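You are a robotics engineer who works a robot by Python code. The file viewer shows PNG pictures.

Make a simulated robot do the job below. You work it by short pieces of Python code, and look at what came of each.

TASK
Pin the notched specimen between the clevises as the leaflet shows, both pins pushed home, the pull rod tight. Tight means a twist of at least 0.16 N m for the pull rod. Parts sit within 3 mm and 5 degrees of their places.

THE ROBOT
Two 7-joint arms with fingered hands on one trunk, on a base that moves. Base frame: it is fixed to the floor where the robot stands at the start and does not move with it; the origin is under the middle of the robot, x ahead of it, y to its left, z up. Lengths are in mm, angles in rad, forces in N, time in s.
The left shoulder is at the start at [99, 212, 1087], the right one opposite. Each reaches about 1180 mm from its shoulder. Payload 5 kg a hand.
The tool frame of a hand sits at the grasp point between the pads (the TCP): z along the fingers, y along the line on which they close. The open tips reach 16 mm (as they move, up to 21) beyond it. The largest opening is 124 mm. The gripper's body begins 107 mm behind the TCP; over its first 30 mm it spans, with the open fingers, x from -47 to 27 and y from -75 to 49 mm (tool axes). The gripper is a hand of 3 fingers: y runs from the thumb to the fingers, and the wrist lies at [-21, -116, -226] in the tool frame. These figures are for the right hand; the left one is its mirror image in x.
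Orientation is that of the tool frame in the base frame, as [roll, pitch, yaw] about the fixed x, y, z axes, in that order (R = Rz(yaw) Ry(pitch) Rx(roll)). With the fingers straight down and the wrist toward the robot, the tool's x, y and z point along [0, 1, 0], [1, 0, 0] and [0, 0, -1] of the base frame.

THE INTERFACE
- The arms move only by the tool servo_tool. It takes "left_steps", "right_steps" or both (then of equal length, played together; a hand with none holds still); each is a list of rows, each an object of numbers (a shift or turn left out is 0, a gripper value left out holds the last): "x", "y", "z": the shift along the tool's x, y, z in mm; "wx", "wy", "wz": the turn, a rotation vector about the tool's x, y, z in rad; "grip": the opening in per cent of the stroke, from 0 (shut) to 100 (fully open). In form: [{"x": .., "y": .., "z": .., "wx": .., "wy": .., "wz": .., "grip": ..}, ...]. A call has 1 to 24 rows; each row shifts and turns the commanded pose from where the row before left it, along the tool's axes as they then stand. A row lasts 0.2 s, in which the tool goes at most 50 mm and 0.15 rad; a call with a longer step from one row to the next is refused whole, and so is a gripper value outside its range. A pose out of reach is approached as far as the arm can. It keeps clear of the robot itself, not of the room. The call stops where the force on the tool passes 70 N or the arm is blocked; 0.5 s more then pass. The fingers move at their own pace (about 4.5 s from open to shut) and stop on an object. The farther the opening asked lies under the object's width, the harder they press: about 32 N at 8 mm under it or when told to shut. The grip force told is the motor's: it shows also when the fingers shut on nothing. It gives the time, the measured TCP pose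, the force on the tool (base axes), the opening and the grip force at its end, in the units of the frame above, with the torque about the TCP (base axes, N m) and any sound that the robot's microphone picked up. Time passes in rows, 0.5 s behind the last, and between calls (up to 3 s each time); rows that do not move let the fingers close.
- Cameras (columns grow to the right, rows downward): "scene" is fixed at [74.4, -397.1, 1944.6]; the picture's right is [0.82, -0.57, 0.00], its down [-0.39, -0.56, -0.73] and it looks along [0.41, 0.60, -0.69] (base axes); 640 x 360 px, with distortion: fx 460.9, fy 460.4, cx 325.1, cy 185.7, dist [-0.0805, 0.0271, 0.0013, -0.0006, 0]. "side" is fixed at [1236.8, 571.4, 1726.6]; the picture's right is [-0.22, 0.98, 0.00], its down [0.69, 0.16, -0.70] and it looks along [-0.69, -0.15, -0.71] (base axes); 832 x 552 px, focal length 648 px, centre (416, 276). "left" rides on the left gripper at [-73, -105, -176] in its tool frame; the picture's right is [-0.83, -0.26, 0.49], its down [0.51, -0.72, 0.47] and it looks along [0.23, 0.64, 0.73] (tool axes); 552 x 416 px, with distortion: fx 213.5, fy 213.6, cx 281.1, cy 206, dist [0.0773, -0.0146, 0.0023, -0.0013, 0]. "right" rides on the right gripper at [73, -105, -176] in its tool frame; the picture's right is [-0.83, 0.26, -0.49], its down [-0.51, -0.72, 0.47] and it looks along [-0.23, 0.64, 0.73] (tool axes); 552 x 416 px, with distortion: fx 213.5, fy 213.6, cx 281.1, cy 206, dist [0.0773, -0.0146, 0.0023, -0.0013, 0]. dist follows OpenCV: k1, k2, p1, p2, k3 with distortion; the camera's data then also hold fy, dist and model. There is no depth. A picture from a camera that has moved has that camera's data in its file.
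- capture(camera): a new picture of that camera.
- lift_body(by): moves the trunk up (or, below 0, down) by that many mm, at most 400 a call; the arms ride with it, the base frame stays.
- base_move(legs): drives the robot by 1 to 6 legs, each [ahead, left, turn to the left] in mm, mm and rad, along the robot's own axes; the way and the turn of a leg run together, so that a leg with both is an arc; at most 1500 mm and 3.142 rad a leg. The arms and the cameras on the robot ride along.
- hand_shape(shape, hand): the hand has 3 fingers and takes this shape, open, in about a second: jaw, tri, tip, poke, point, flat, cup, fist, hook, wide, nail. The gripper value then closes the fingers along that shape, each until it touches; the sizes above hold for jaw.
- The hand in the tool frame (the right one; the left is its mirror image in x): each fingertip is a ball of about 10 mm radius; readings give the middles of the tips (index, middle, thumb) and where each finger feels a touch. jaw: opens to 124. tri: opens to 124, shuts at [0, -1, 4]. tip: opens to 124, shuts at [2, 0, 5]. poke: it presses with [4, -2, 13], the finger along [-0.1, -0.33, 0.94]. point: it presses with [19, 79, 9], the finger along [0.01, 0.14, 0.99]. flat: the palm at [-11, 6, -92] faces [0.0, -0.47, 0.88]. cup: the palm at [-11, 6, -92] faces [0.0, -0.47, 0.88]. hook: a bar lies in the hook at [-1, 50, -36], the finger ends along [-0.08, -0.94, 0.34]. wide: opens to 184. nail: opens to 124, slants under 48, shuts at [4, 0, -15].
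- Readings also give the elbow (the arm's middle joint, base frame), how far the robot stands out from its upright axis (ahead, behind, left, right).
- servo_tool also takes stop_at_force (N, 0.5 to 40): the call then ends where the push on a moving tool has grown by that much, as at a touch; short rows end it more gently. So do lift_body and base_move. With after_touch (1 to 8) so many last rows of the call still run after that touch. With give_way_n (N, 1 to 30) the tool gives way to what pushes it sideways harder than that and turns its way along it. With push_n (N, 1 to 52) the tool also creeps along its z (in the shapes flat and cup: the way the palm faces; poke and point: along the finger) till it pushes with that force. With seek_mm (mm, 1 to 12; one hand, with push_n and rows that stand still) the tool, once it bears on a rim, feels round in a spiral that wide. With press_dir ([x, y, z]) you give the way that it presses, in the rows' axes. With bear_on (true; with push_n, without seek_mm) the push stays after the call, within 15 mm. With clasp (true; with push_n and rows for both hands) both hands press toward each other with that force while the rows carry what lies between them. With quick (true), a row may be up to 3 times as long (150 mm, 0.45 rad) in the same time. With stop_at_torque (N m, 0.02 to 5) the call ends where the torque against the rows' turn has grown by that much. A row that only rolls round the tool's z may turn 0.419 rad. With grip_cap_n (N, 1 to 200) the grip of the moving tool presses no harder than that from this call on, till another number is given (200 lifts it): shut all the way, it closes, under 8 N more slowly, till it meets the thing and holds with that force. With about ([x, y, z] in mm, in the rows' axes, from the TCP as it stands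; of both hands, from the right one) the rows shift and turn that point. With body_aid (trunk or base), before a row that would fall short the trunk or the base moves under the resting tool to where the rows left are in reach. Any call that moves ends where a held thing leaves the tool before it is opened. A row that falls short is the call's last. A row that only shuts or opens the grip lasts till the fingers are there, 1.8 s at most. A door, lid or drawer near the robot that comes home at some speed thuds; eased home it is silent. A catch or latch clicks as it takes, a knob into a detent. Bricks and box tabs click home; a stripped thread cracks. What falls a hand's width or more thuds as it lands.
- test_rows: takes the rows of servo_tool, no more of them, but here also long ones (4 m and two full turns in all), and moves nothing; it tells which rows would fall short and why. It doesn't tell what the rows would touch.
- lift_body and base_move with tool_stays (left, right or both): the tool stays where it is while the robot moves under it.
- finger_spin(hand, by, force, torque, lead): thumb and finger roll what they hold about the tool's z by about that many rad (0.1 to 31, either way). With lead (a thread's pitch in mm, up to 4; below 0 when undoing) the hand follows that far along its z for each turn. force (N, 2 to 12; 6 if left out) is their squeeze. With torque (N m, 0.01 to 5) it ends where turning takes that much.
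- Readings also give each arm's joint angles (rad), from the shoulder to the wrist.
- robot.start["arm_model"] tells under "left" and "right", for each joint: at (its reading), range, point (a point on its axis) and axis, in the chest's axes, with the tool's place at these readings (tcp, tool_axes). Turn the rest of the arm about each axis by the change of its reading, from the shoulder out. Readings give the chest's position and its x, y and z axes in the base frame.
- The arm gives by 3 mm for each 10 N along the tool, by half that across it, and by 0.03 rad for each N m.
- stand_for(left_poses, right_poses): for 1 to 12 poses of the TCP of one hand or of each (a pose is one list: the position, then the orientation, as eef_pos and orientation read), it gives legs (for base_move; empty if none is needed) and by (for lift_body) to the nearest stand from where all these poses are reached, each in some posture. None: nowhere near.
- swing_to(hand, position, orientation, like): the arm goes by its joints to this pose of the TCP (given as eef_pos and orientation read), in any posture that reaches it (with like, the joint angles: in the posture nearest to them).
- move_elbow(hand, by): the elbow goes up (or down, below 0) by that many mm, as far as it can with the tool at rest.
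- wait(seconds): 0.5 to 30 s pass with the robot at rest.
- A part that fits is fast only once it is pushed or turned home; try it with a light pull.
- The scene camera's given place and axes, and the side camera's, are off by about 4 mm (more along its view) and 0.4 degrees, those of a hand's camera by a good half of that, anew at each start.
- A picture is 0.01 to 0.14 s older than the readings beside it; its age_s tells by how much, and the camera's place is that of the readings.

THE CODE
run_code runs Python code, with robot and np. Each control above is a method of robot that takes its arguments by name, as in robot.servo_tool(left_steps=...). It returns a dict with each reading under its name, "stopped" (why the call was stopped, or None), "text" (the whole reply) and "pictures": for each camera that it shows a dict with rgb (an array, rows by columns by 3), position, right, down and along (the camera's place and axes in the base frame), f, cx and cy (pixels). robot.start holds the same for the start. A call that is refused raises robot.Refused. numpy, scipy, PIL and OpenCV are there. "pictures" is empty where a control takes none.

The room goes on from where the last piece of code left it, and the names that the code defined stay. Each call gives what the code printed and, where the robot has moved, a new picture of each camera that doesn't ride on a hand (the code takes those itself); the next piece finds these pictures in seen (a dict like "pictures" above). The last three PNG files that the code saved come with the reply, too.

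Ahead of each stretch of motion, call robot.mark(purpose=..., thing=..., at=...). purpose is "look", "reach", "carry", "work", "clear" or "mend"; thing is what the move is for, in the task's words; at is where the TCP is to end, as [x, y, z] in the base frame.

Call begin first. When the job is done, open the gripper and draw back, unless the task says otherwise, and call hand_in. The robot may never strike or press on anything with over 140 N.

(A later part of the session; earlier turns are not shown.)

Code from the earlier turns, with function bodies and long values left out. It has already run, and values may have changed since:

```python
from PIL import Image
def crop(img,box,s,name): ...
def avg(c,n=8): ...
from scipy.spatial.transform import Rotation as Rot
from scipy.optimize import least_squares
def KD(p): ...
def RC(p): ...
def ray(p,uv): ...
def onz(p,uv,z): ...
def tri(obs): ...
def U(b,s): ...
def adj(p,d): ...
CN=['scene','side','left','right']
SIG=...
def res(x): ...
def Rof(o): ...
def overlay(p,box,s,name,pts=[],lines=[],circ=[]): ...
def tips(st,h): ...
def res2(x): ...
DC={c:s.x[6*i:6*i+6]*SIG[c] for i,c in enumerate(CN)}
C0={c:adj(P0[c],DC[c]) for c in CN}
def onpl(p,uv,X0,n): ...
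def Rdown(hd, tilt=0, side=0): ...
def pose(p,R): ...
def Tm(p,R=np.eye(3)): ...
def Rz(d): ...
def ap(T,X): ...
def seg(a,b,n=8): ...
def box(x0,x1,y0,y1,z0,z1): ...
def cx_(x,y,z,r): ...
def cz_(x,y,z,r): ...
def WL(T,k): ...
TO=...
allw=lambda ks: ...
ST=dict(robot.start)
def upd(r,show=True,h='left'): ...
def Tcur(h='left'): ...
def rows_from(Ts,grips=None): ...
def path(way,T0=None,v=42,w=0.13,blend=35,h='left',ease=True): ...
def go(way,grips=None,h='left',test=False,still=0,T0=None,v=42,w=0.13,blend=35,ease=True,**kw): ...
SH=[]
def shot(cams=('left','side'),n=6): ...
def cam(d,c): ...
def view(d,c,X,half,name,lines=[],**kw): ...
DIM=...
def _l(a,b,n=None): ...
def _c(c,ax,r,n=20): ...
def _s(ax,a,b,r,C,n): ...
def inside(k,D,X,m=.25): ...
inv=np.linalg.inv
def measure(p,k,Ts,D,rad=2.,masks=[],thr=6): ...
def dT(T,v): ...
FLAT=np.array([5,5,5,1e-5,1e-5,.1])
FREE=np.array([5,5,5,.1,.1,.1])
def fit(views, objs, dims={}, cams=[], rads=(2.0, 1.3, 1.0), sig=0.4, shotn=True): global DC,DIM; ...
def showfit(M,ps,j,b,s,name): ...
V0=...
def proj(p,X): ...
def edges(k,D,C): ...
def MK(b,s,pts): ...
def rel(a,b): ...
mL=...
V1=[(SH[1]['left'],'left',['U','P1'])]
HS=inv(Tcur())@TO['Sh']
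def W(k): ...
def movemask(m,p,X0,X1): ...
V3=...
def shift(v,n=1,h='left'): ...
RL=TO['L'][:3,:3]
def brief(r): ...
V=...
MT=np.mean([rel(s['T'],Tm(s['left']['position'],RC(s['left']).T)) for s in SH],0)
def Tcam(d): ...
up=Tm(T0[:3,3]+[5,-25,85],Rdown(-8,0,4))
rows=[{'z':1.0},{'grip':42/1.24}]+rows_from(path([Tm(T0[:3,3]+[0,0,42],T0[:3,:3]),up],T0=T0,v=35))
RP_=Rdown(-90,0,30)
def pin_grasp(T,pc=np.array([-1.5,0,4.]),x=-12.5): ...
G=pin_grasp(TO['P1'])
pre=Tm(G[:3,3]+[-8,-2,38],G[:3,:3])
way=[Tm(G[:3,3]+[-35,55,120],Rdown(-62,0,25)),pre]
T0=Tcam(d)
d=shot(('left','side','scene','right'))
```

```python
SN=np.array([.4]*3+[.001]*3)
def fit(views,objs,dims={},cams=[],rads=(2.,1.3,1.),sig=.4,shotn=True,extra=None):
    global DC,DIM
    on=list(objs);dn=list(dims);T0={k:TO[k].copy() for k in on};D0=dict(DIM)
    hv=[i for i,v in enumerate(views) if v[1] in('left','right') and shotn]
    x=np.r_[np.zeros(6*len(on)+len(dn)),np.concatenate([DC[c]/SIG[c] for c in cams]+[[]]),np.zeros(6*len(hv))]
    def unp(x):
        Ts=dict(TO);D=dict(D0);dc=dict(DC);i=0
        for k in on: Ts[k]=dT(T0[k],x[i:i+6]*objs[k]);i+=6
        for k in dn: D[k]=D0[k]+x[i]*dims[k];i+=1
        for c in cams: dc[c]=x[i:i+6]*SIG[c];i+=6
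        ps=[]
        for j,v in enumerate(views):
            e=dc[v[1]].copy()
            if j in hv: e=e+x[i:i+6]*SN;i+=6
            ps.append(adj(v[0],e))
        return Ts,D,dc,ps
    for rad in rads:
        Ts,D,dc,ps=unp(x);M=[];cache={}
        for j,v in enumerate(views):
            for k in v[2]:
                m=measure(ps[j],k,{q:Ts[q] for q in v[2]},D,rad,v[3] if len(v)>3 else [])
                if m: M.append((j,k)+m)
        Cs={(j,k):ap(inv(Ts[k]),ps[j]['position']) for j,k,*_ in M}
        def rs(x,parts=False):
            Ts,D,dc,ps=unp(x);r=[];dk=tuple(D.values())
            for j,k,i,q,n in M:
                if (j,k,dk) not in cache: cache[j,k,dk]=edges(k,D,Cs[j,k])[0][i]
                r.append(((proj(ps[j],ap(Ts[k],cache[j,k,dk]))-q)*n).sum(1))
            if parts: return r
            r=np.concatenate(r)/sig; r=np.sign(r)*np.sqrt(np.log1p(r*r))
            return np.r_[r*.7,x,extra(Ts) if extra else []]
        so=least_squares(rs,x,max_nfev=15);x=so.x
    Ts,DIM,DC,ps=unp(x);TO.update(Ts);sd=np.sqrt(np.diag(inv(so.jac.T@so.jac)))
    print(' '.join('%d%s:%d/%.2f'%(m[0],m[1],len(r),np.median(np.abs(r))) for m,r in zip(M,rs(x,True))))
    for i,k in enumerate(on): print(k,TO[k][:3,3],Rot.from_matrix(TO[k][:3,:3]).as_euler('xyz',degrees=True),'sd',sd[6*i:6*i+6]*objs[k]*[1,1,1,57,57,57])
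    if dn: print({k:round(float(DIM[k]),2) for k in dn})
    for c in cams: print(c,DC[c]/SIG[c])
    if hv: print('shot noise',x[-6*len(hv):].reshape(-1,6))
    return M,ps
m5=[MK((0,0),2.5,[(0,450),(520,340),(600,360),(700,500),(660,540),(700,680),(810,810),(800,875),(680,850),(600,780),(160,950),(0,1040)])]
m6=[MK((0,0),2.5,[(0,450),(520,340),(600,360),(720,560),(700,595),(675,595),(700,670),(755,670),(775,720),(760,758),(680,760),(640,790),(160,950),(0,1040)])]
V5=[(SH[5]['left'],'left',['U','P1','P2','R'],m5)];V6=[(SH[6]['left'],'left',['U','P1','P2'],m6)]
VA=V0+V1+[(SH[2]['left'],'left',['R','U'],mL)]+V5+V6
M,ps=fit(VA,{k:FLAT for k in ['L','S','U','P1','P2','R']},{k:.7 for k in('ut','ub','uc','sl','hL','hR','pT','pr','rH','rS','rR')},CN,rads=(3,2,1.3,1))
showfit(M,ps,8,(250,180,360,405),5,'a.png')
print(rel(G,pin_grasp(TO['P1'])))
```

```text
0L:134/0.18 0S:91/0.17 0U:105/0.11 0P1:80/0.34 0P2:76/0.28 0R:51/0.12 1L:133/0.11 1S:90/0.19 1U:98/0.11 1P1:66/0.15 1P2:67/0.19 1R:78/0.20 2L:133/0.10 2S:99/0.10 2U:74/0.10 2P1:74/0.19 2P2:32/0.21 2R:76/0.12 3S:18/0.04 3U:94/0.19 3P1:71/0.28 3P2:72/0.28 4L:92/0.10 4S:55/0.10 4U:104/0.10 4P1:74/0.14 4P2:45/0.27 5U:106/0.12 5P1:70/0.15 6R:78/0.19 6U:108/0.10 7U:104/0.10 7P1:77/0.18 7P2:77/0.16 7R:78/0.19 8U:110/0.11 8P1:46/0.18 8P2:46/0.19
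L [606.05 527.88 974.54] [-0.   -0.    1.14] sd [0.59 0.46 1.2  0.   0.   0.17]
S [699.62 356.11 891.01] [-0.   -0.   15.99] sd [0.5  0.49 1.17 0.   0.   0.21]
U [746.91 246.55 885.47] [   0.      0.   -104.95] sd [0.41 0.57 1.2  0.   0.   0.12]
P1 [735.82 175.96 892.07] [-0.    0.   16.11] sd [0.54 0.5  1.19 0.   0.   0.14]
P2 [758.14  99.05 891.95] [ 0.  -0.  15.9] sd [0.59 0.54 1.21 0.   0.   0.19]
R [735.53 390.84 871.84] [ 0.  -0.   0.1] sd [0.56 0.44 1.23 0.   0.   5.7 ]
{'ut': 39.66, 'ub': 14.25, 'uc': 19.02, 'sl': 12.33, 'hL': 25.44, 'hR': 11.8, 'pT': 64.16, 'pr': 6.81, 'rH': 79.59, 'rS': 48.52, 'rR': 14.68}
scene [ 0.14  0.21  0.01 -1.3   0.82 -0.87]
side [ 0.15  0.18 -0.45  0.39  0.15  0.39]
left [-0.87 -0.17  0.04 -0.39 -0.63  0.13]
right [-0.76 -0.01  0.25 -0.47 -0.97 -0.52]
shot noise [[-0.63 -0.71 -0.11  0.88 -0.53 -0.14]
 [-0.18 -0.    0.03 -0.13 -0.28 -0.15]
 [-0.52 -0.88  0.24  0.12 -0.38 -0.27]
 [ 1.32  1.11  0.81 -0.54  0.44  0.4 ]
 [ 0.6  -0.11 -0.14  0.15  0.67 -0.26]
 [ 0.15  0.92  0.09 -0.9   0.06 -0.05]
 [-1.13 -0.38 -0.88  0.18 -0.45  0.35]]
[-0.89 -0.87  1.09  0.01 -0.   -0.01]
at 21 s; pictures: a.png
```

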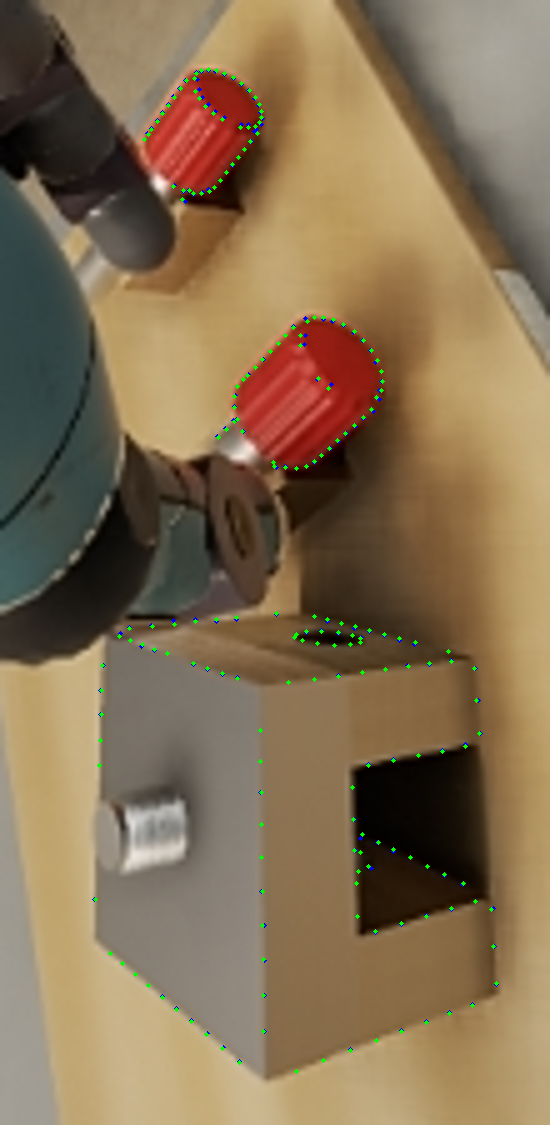

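```python
TO0={k:v.copy() for k,v in TO.items()}
def Tmean(Ts,w=None):
    w=np.ones(len(Ts)) if w is None else np.array(w,float)
    return Tm(np.average([T[:3,3] for T in Ts],0,w),Rot.from_matrix([T[:3,:3] for T in Ts]).mean(w).as_matrix())
def Test(d): return Tmean([Tcam(d),d['T']],[2,1])
pc=np.array([-0.8,0,4.2])
G=pin_grasp(TO['P1'],pc,-13);T0=Tmean([Test(d),pre],[2,1])
robot.mark(purpose='reach',thing='first pin',at=G[:3,3].tolist())
rows=rows_from(path([G],T0=T0,v=20),{0:36})+[{'x':0.},{'grip':0.}]
upd(robot.servo_tool(left_steps=rows))
d=shot(('left','side'));print(rel(G,Test(d)))
view(d,'left',G[:3,3],60,'a.png',lines=allw(['P1']))
view(d,'side',G[:3,3],60,'b.png',lines=allw(['P1']))
```

```text
clock: 24.0
left_eef_pos: [721.5, 171.2, 894.9]
left_orientation: [3.137, -0.525, 0.285]
left_wrist_force: [-0.4, 1.9, -0.3]
left_mean force: [0.04, 0.11, -0.09]
left_torque: [0.03, 0.05, 0.05]
left_opening: 17.9
left_finger_force: 32.2
left_shape: tip
left_fingertips: [[-1.8, 17.0, 5.5], [13.2, -3.9, -64.1], [-0.2, -19.6, 3.1]]
left_touch: [[-2.4, 10.8, 4.7], -, [0.0, -13.1, 2.5]]
left_joint angles: [-0.206, 2.225, 0.702, 2.149, 1.274, -0.412, -0.061]
left_elbow: [347.6, 577.6, 1276.2]
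left joints allow a turn about the tool's z of: [0.0, -2.618]
chest position: [81.7, 0.9, 1100.1]
shot 7
[-0.38  0.72  0.12 -0.2   0.07 -0.18]
a.png left (222, 203, 342, 299) 10
b.png side (177, 334, 297, 430) 10
at 24 s; pictures: scene, side, a.png, b.png
```

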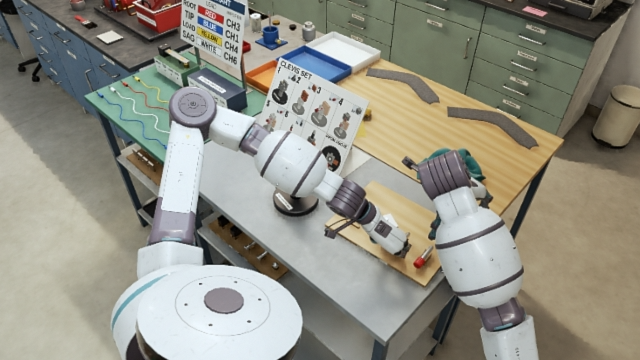

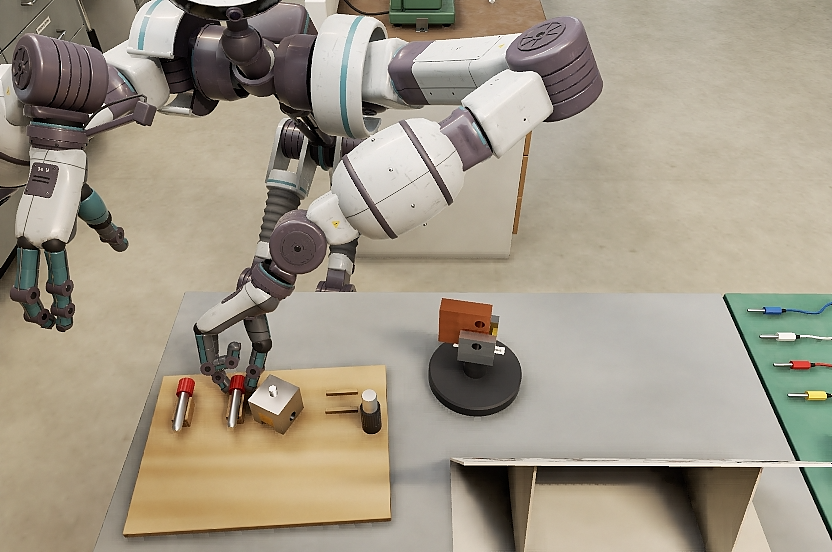

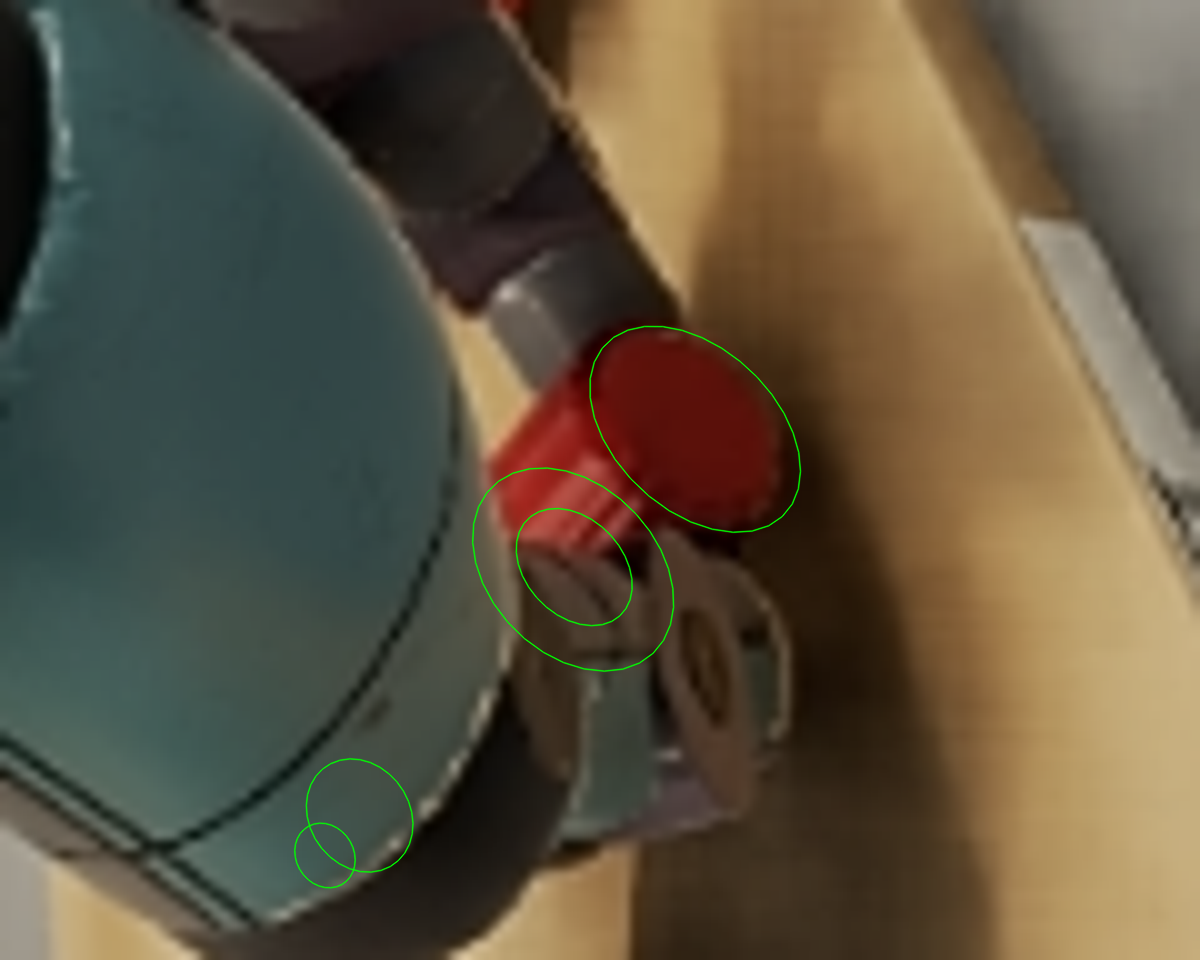

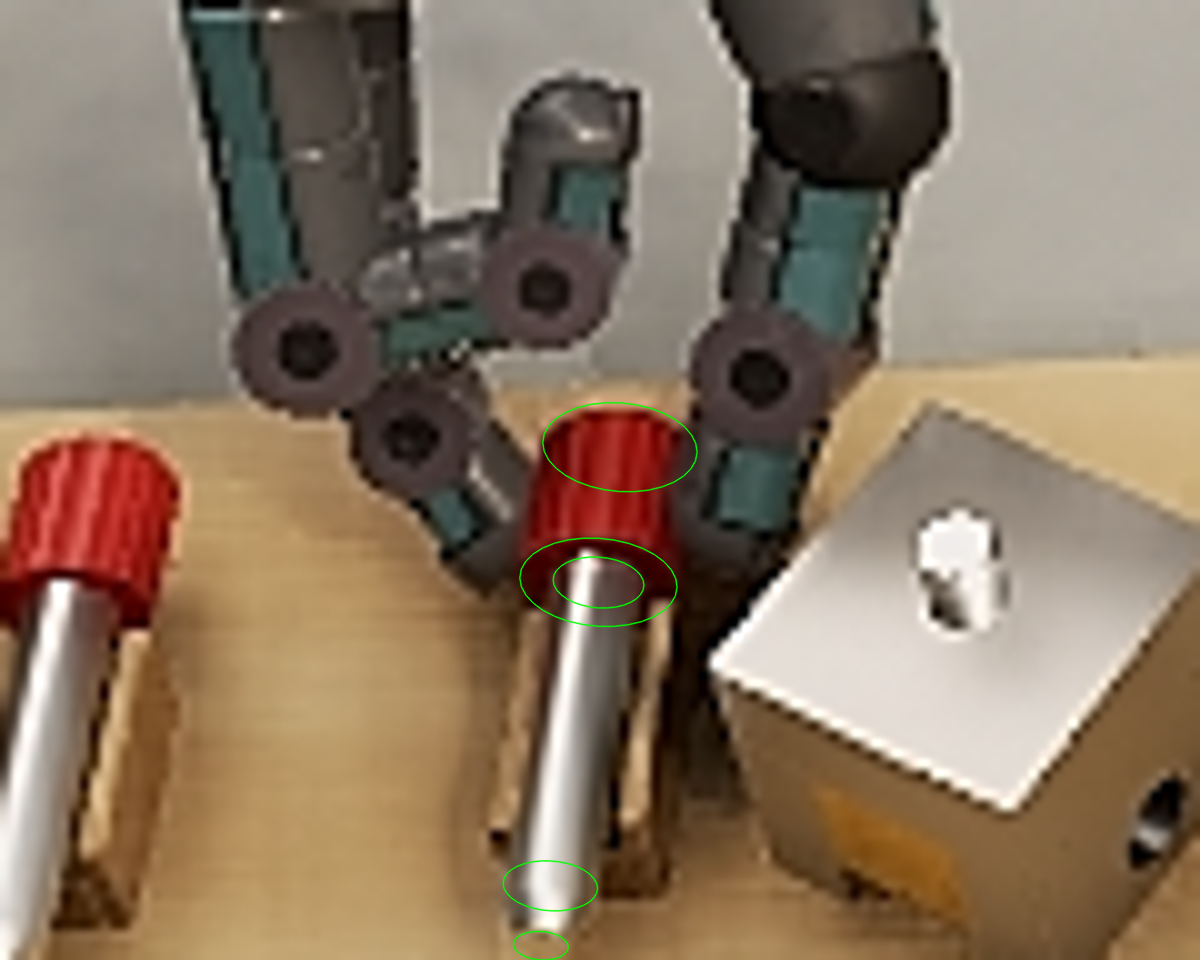

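```python
T0=Test(d);HP=inv(T0)@TO['P1']
pre=TO['L']@Tm([-27-64-28,0,0])@inv(HP); fin=TO['L']@Tm([-27,0,0])@inv(HP)
way=[Tm(T0[:3,3]+[-8,-2,85],T0[:3,:3]),Tm(pre[:3,3]+[10,-100,12],pre[:3,:3]),pre]
go(way,T0=T0,test=True)
robot.mark(purpose='carry',thing='first pin',at=fin[:3,3].tolist())
go(way,T0=T0,v=38,blend=45)
d=shot(('left','side','scene'));print(rel(pre,Test(d)))
TO['Ph']=Test(d)@HP;TO['Sh']=TO['L'].copy()
X=ap(TO['Ph'],[60,0,0])
view(d,'left',X,100,'a.png',lines=allw(['Ph','L']))
view(d,'side',X,60,'b.png',lines=allw(['Ph']))
view(d,'scene',X,40,'c.png',lines=allw(['Ph']))
```

```text
15 every row is in reach
left fingertips at the last pose, as now bent (base frame): [[474.0, 508.0, 974.0], [451.0, 529.0, 1042.0], [474.0, 544.0, 977.0]]
clock: 27.6
left_eef_pos: [474.3, 525.0, 980.3]
left_orientation: [3.128, -0.527, 0.022]
left_wrist_force: [-0.2, 0.4, -0.5]
left_torque: [-0.01, -0.01, 0.01]
left_opening: 17.3
left_finger_force: 32.1
left_shape: tip
left_fingertips: [[-2.0, 18.1, 5.2], [13.6, -3.1, -70.8], [0.3, -19.3, 2.3]]
left_touch: [[-1.8, 12.0, 3.9], -, [1.4, -12.5, 3.3]]
left_joint angles: [0.237, 1.082, 1.042, 2.098, 1.997, -1.66, -1.363]
left_elbow: [40.0, 649.4, 896.2]
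left joints allow a turn about the tool's z of: [1.571, -1.571]
chest position: [83.0, -0.1, 1098.3]
shot 8
[ 1.95 -0.82 -0.44 -0.61  0.15  0.16]
a.png left (154, 206, 354, 366) 6
b.png side (423, 256, 543, 352) 10
c.png scene (239, 149, 319, 213) 15
at 28 s; pictures: scene, side, a.png, b.png, c.png
```

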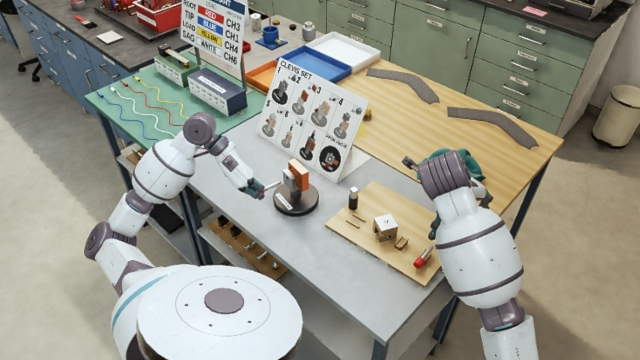

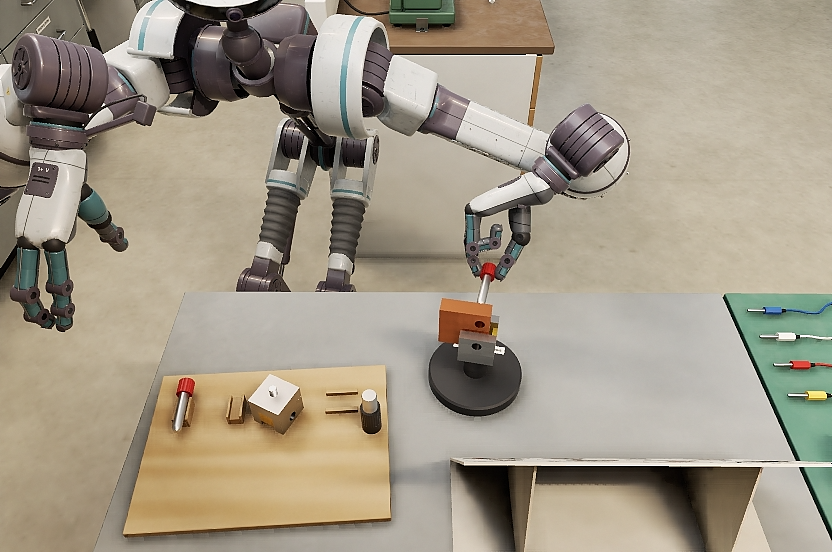

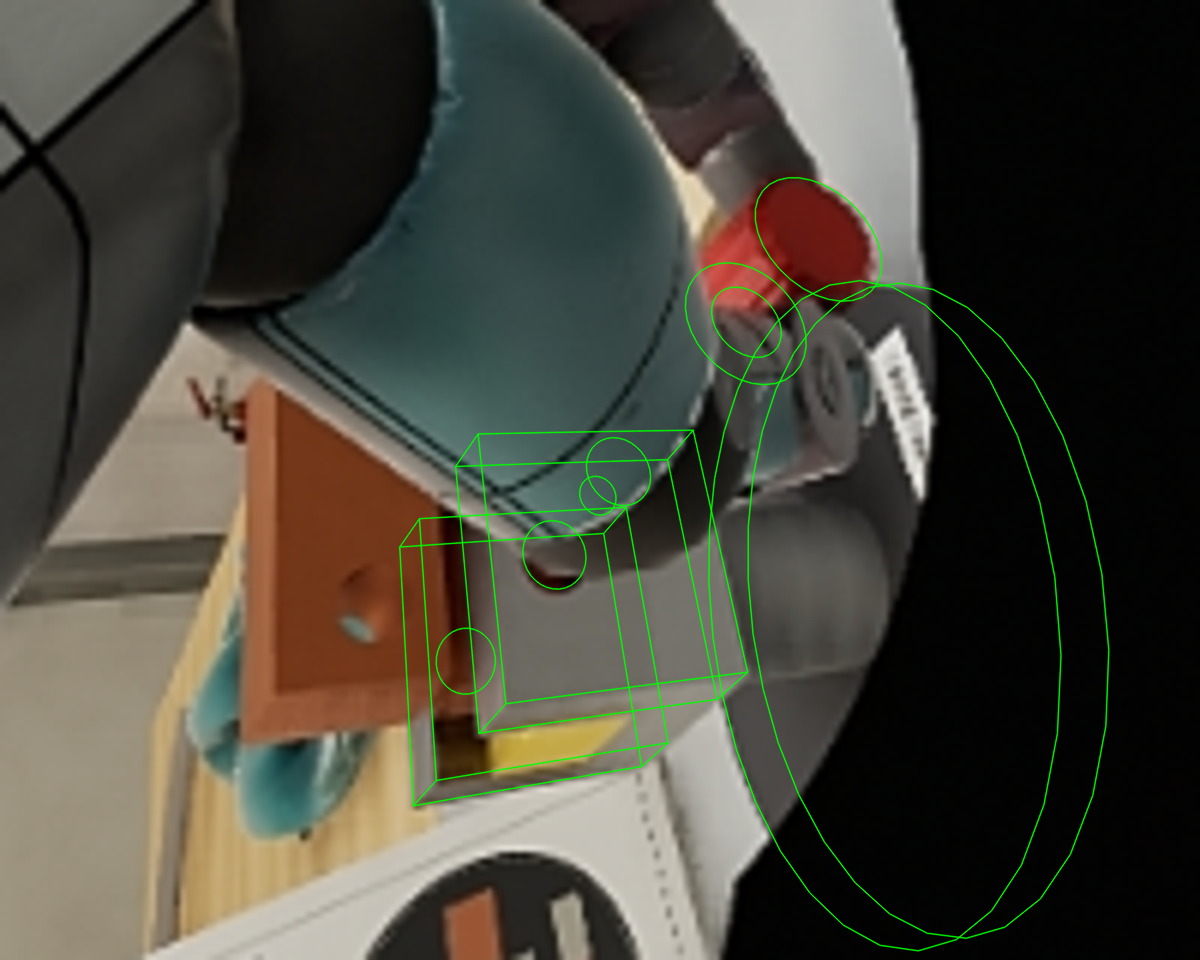

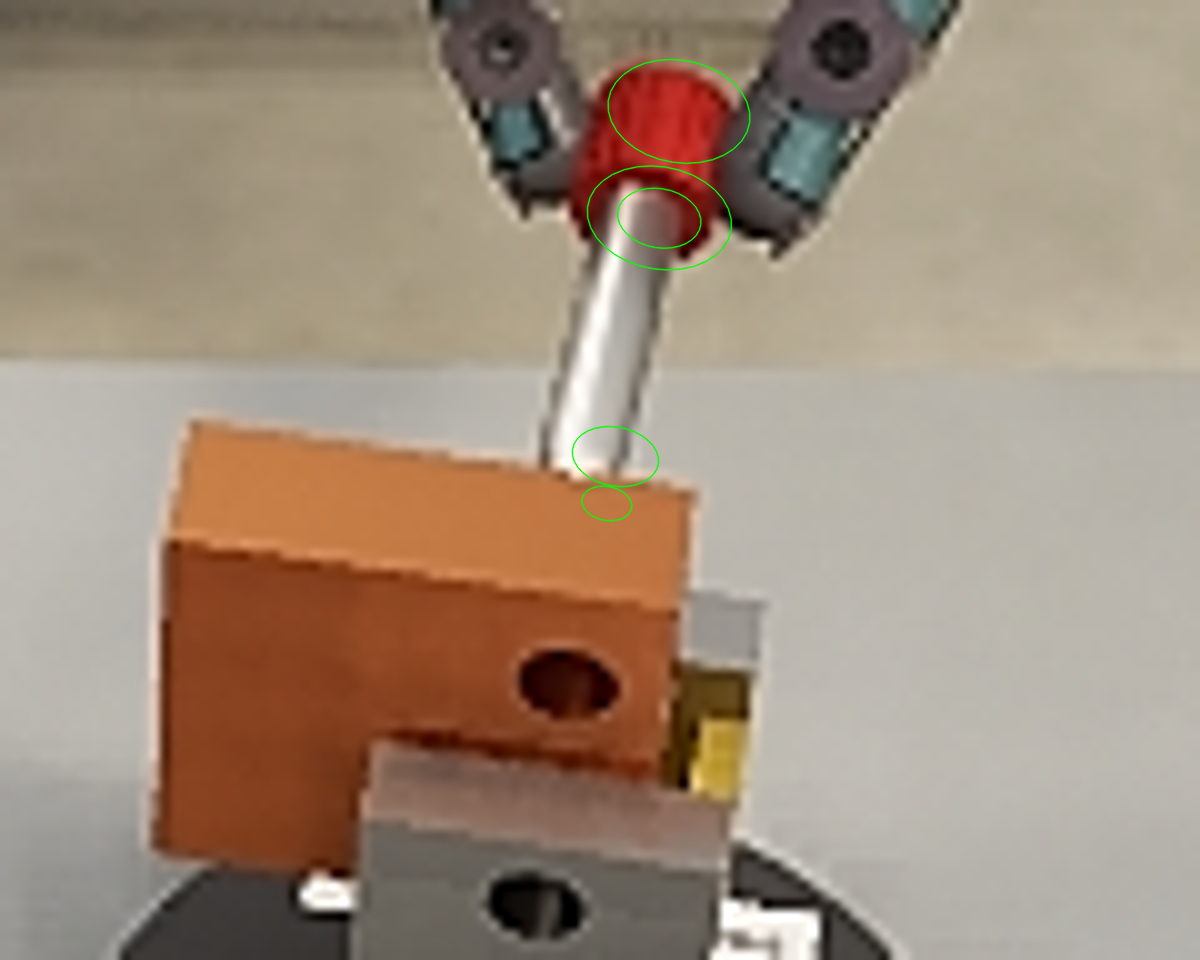

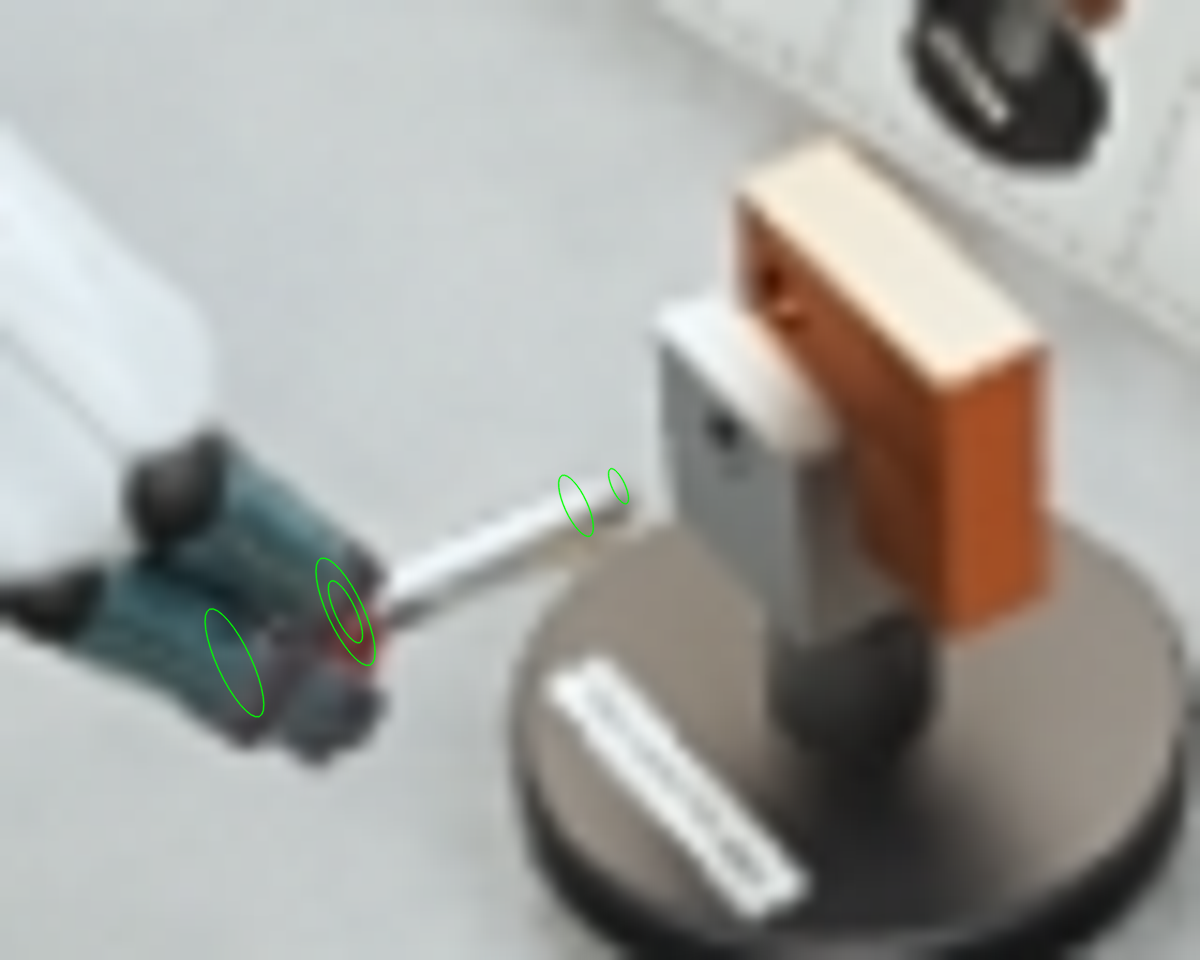

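```python
TO['Ph']=Test(d)@HP@Tm([0,-1.5,0],Rz(-1.5));TO['Ln']=TO['L'].copy()
mL8=[MK((154,206),6,[(-900,-900),(700,-200),(830,170),(760,185),(700,245),(715,310),(780,310),(800,295),(880,350),(860,470),(740,500),(700,555),(560,590),(440,500),(190,330),(-900,1400)]),MK((154,206),6,[(870,-900),(880,0),(925,400),(880,650),(710,950),(700,1400),(2500,1400),(2500,-900)])]
mS8=[MK((423,256),10,[(420,0),(560,0),(592,110),(578,190),(500,230)]),MK((423,256),10,[(760,0),(980,0),(800,270),(722,215),(730,110)])]
mC8=[MK((239,149),15,[(0,100),(220,330),(395,560),(400,720),(320,790),(0,660)])]
V8=[(d['left'],'left',['Ln','Sh','Ph'],mL8),(d['side'],'side',['Ln','Sh','Ph'],mS8),(d['scene'],'scene',['Ln','Sh','Ph'],mC8)]
PINF=np.array([3,3,3,1e-5,.06,.06])
M,ps=fit(V8,{'Ln':FLAT,'Sh':FREE,'Ph':PINF},rads=(1.5,1.2,1))
print('spec',rel(TO['Ln'],TO['Sh']));print('pin',rel(TO['Ln'],TO['Ph']),'tip',ap(inv(TO['Ln'])@TO['Ph'],[64,0,0]),'inhand',rel(Test(d)@HP,TO['Ph']))
showfit(M,ps,0,(180,220,320,350),7,'a.png');showfit(M,ps,1,(455,255,515,315),16,'b.png');showfit(M,ps,2,(255,165,300,200),24,'c.png')
```

```text
0Ln:68/0.19 0Sh:47/0.12 0Ph:27/0.21 1Ln:99/0.19 1Sh:77/0.19 1Ph:49/0.19 2Ln:72/0.20 2Sh:79/0.20 2Ph:26/0.20
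Ln [605.98 527.89 974.5 ] [-0.   -0.    1.01] sd [0.18 0.12 0.22 0.   0.   0.21]
Sh [606.02 528.27 974.8 ] [ 0.2  -0.17  1.75] sd [0.36 0.18 0.22 0.26 0.36 0.35]
Ph [489.22 523.36 975.88] [-0.43 -1.34 -1.91] sd [0.36 0.18 0.28 0.   0.8  0.38]
shot noise [[-0.14 -0.9   0.67  0.64  0.05 -0.03]]
spec [ 0.05  0.39  0.29  0.2  -0.17  0.74]
pin [-116.82   -2.46    1.38   -0.47   -1.33   -2.92] tip [-52.92  -5.72   2.88] inhand [ 0.64 -2.86 -0.07 -0.02 -1.17 -2.62]
at 28 s; pictures: a.png, b.png, c.png
```

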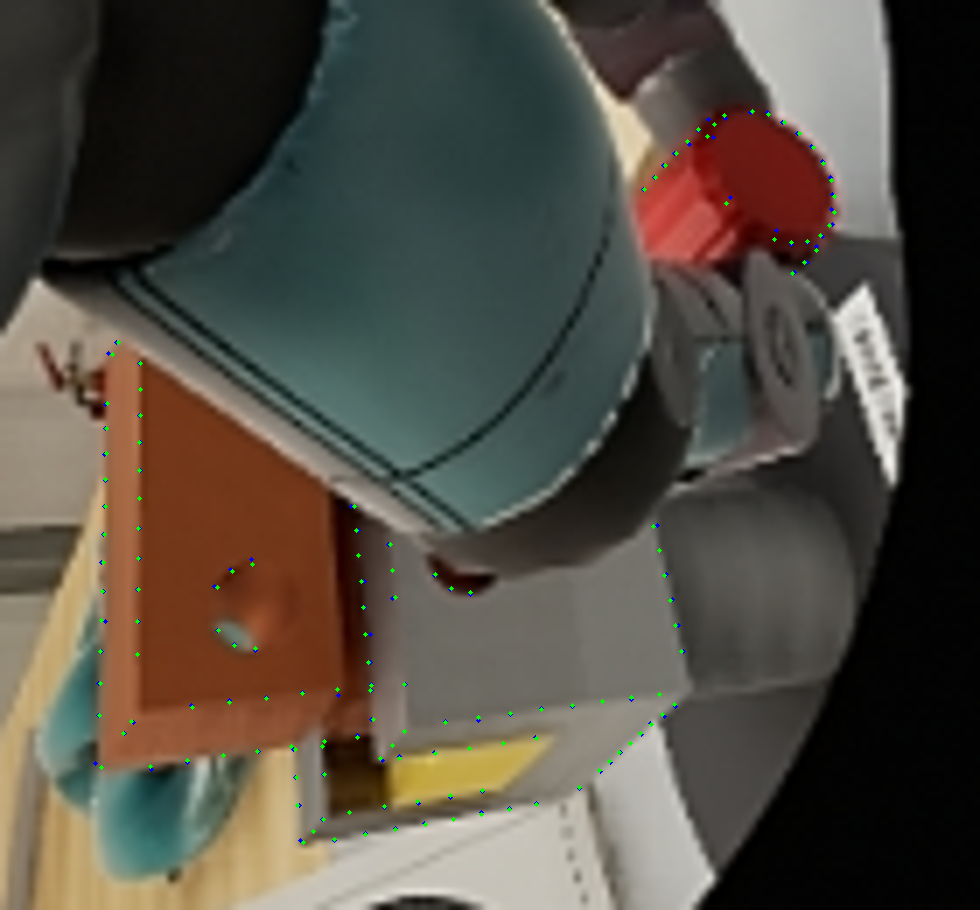

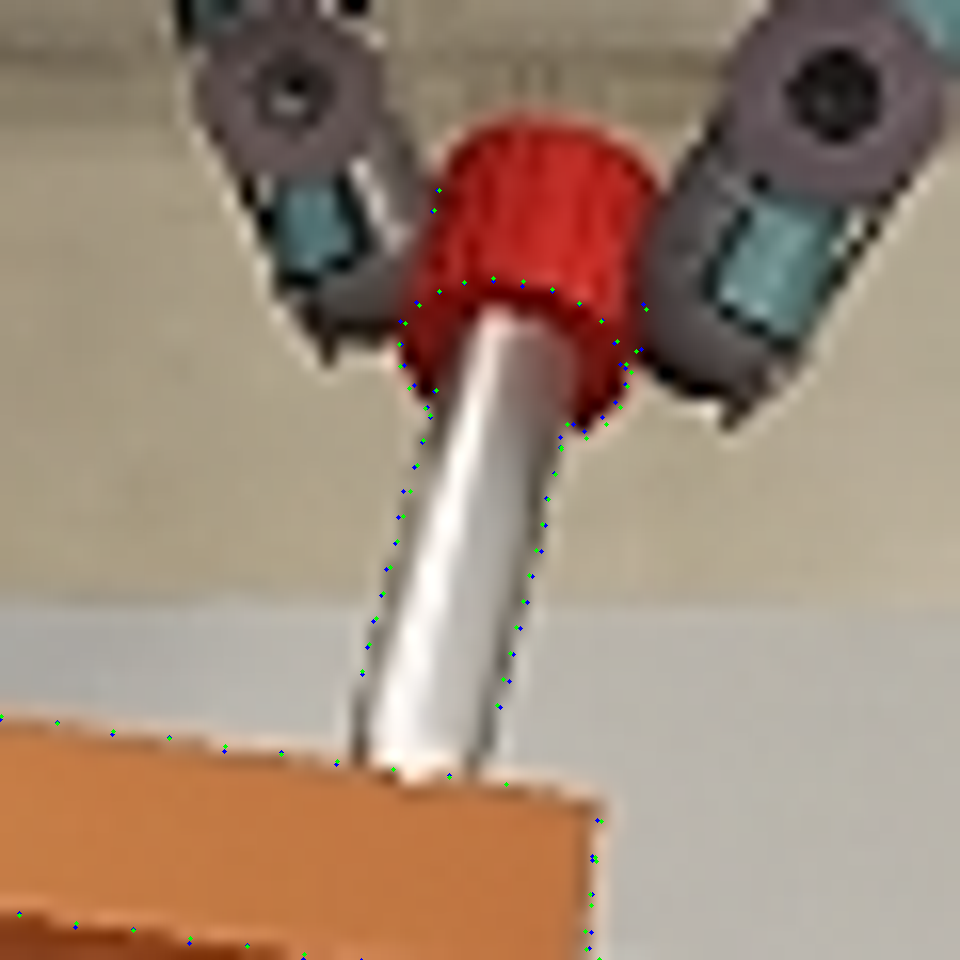

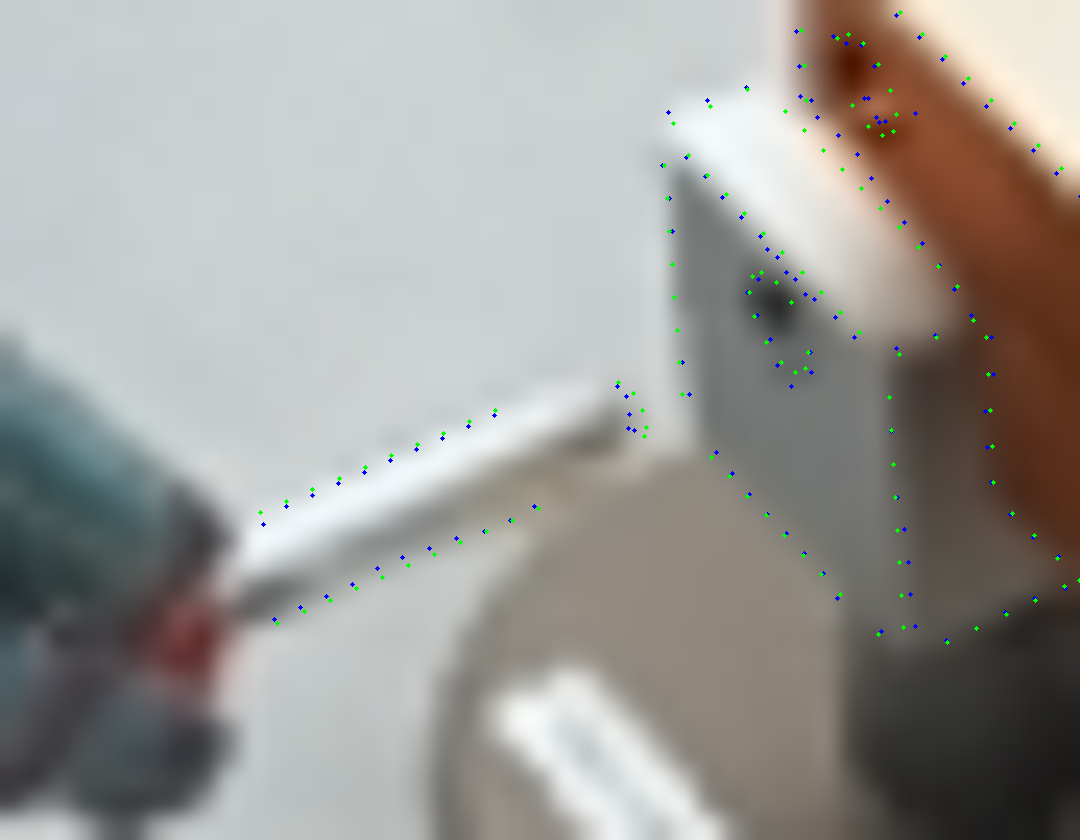

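```python
T0=Test(d);HP=inv(T0)@TO['Ph'];LL=TO['Ln'].copy()
def atp(x,y=0,z=0): return LL@Tm([x,y,z])@inv(HP)
robot.mark(purpose='work',thing='first pin',at=atp(-27)[:3,3].tolist())
Ts=[T0]+[atp(x,0.1,0.1) for x in(-111,-106,-101,-96,-92,-88,-84,-80,-76,-72,-68,-64,-60)]
r=brief(robot.servo_tool(left_steps=rows_from(Ts),stop_at_force=5))
d=shot(('left','side','scene'));print(rel(LL,Test(d)@HP))
TO['Ph']=Test(d)@HP
def pinviews(d,objs,d0=SH[8]):
    X0,X1=d0['T'][:3,3],d['T'][:3,3]
    return [(d['left'],'left',objs,mL8),(d['side'],'side',objs,movemask(mS8,C0['side'],X0,X1)),(d['scene'],'scene',objs,movemask(mC8,C0['scene'],X0,X1))]
M,ps=fit(pinviews(d,['Ln','Sh','Ph']),{'Ln':FLAT,'Sh':FREE,'Ph':PINF*[1,1,1,1,.3,.3]},rads=(1.5,1.2,1))
print('base',rel(LL,TO['Ln']),'spec',rel(TO['Ln'],TO['Sh']));print('pin',rel(TO['Ln'],TO['Ph']))
X=ap(TO['Ph'],[20,0,0])
view(d,'left',X,100,'a.png',lines=allw(['Ph','Ln']))
view(d,'scene',X,40,'c.png')
```

```text
{'stopped': "stopped in row 8 (left hand): the force on the tool changed by as much as was asked; the commanded pose now lies on the row's line, as far along as the tool got", 'clock': 29.7, 'eef_pos': [501.4, 527.8, 978.6], 'wrist_force': [-1.2, 0.6, -1.5], 'torque': [-0.01, 0.03, 0.02], 'opening': 17.2, 'finger_force': 31.9, 'touch': [[-3.9, 11.9, 5.2], None, [-1.0, -11.8, 3.0]]}
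["left joints allow a turn about the tool's z of: [1.571, -1.745]", "stopped in row 8 (left hand): the force on the tool changed by as much as was asked; the commanded pose now lies on the row's line, as far along as the tool got"]
shot 9
[-89.84   0.26  -0.23   0.54   0.11   0.28]
0Ln:53/0.11 0Sh:36/0.18 0Ph:29/0.33 1Ln:99/0.19 1Sh:77/0.18 1Ph:36/0.23 2Ln:63/0.21 2Sh:78/0.19 2Ph:20/0.06
Ln [605.98 527.8  974.57] [ 0.   -0.    1.18] sd [0.2  0.11 0.23 0.   0.   0.22]
Sh [606.   528.24 974.84] [ 0.21 -0.09  1.8 ] sd [0.39 0.21 0.23 0.3  0.39 0.39]
Ph [515.   528.62 974.51] [ 0.54 -0.46  1.82] sd [0.39 0.19 0.32 0.   0.68 0.48]
shot noise [[ 0.38  1.57 -0.03 -0.99  0.26 -0.32]]
base [ 0.   -0.09  0.07  0.   -0.    0.17] spec [ 0.02  0.44  0.27  0.21 -0.09  0.62]
pin [-90.95   2.71  -0.05   0.54  -0.45   0.64]
a.png left (169, 188, 369, 348) 6
c.png scene (234, 151, 314, 215) 15
at 30 s; pictures: scene, side, a.png, c.png
```

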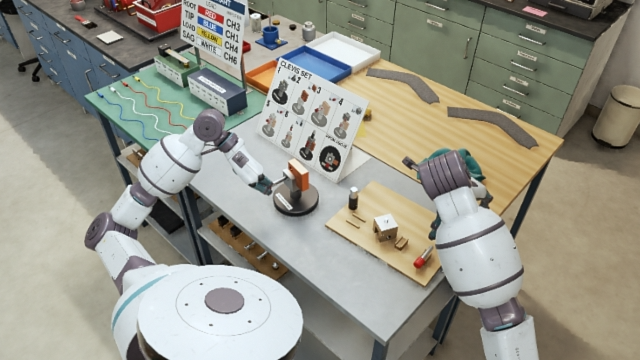

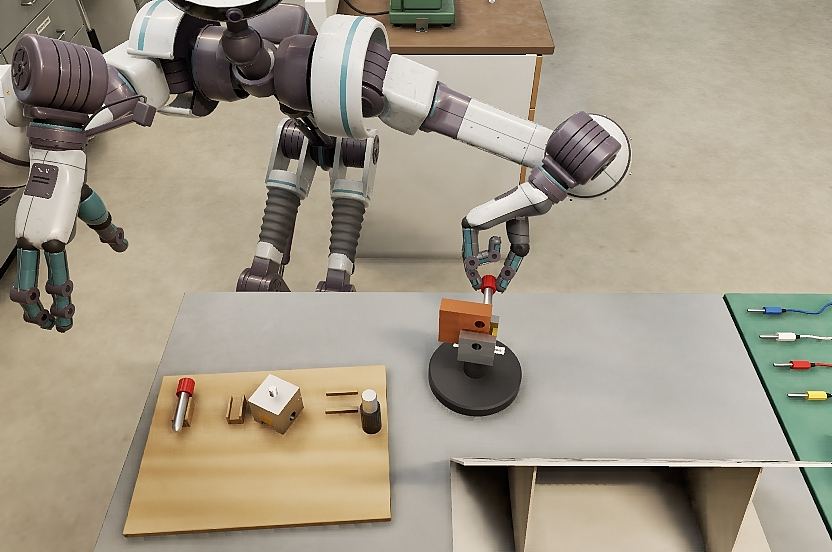

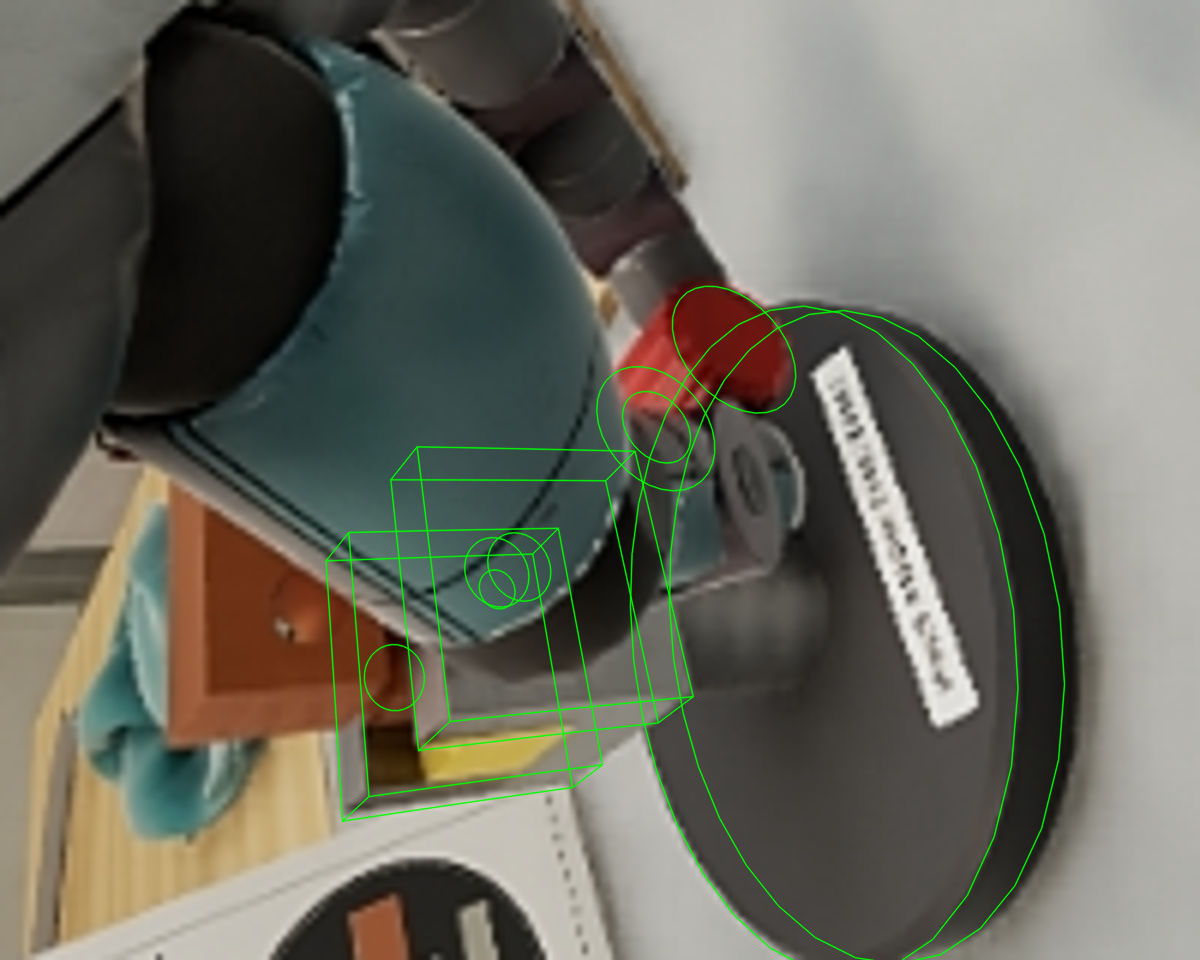

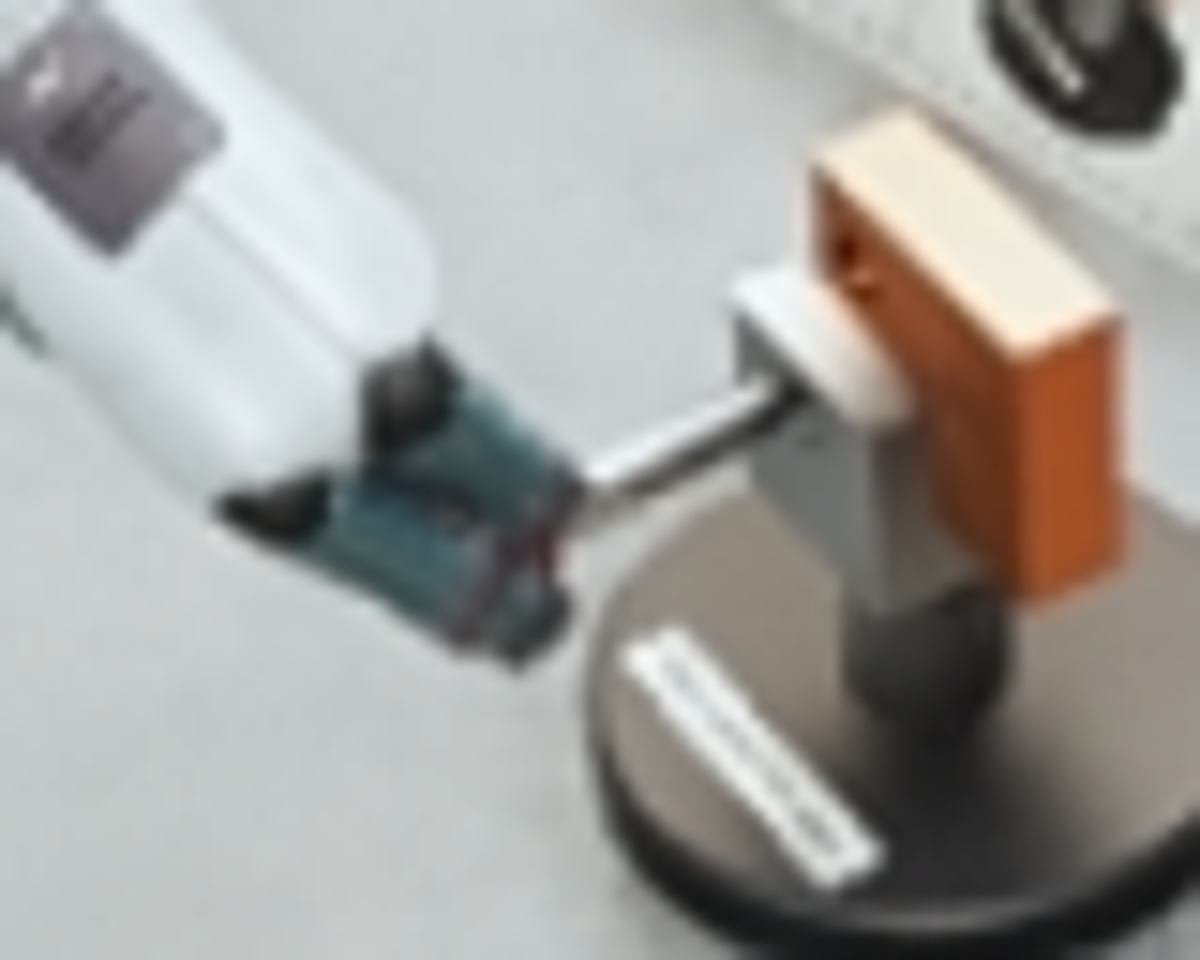

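```python
showfit(M,ps,1,(455,260,515,320),16,'b.png');showfit(M,ps,2,(260,165,305,200),24,'c.png')
ims=[np.array(Image.fromarray(SH[i]['left']['rgb']).crop((255,215,315,295)).resize((480,640),Image.BICUBIC)) for i in(7,8,9)]
Image.fromarray(np.hstack(ims)).save('a.png')
for i in(7,8,9): print(SH[i]['tips'].ravel(), rel(SH[i]['T'],Tcam(SH[i])))
print(ST['left_joint angles'],ST['left_elbow'],ST['robot x, y, heading'],ST['chest position'])
```

```text
[ -1.8  17.    5.5  13.2  -3.9 -64.1  -0.2 -19.6   3.1] [ 1.45  0.22 -0.93 -0.05 -0.01 -0.  ]
[ -2.   18.1   5.2  13.6  -3.1 -70.8   0.3 -19.3   2.3] [-0.94 -0.57  0.55 -0.14  0.04  0.11]
[ -2.   18.1   5.2  13.6  -3.1 -70.8  -0.8 -19.2   2.7] [-0.9   0.21 -0.23 -0.   -0.1  -0.02]
[0.241, 1.138, 0.986, 2.072, 1.953, -1.599, -1.319] [53.8, 659.3, 918.2] [2.9, 2.0, 0.002] [83.0, -0.2, 1098.3]
at 30 s; pictures: b.png, c.png, a.png
```

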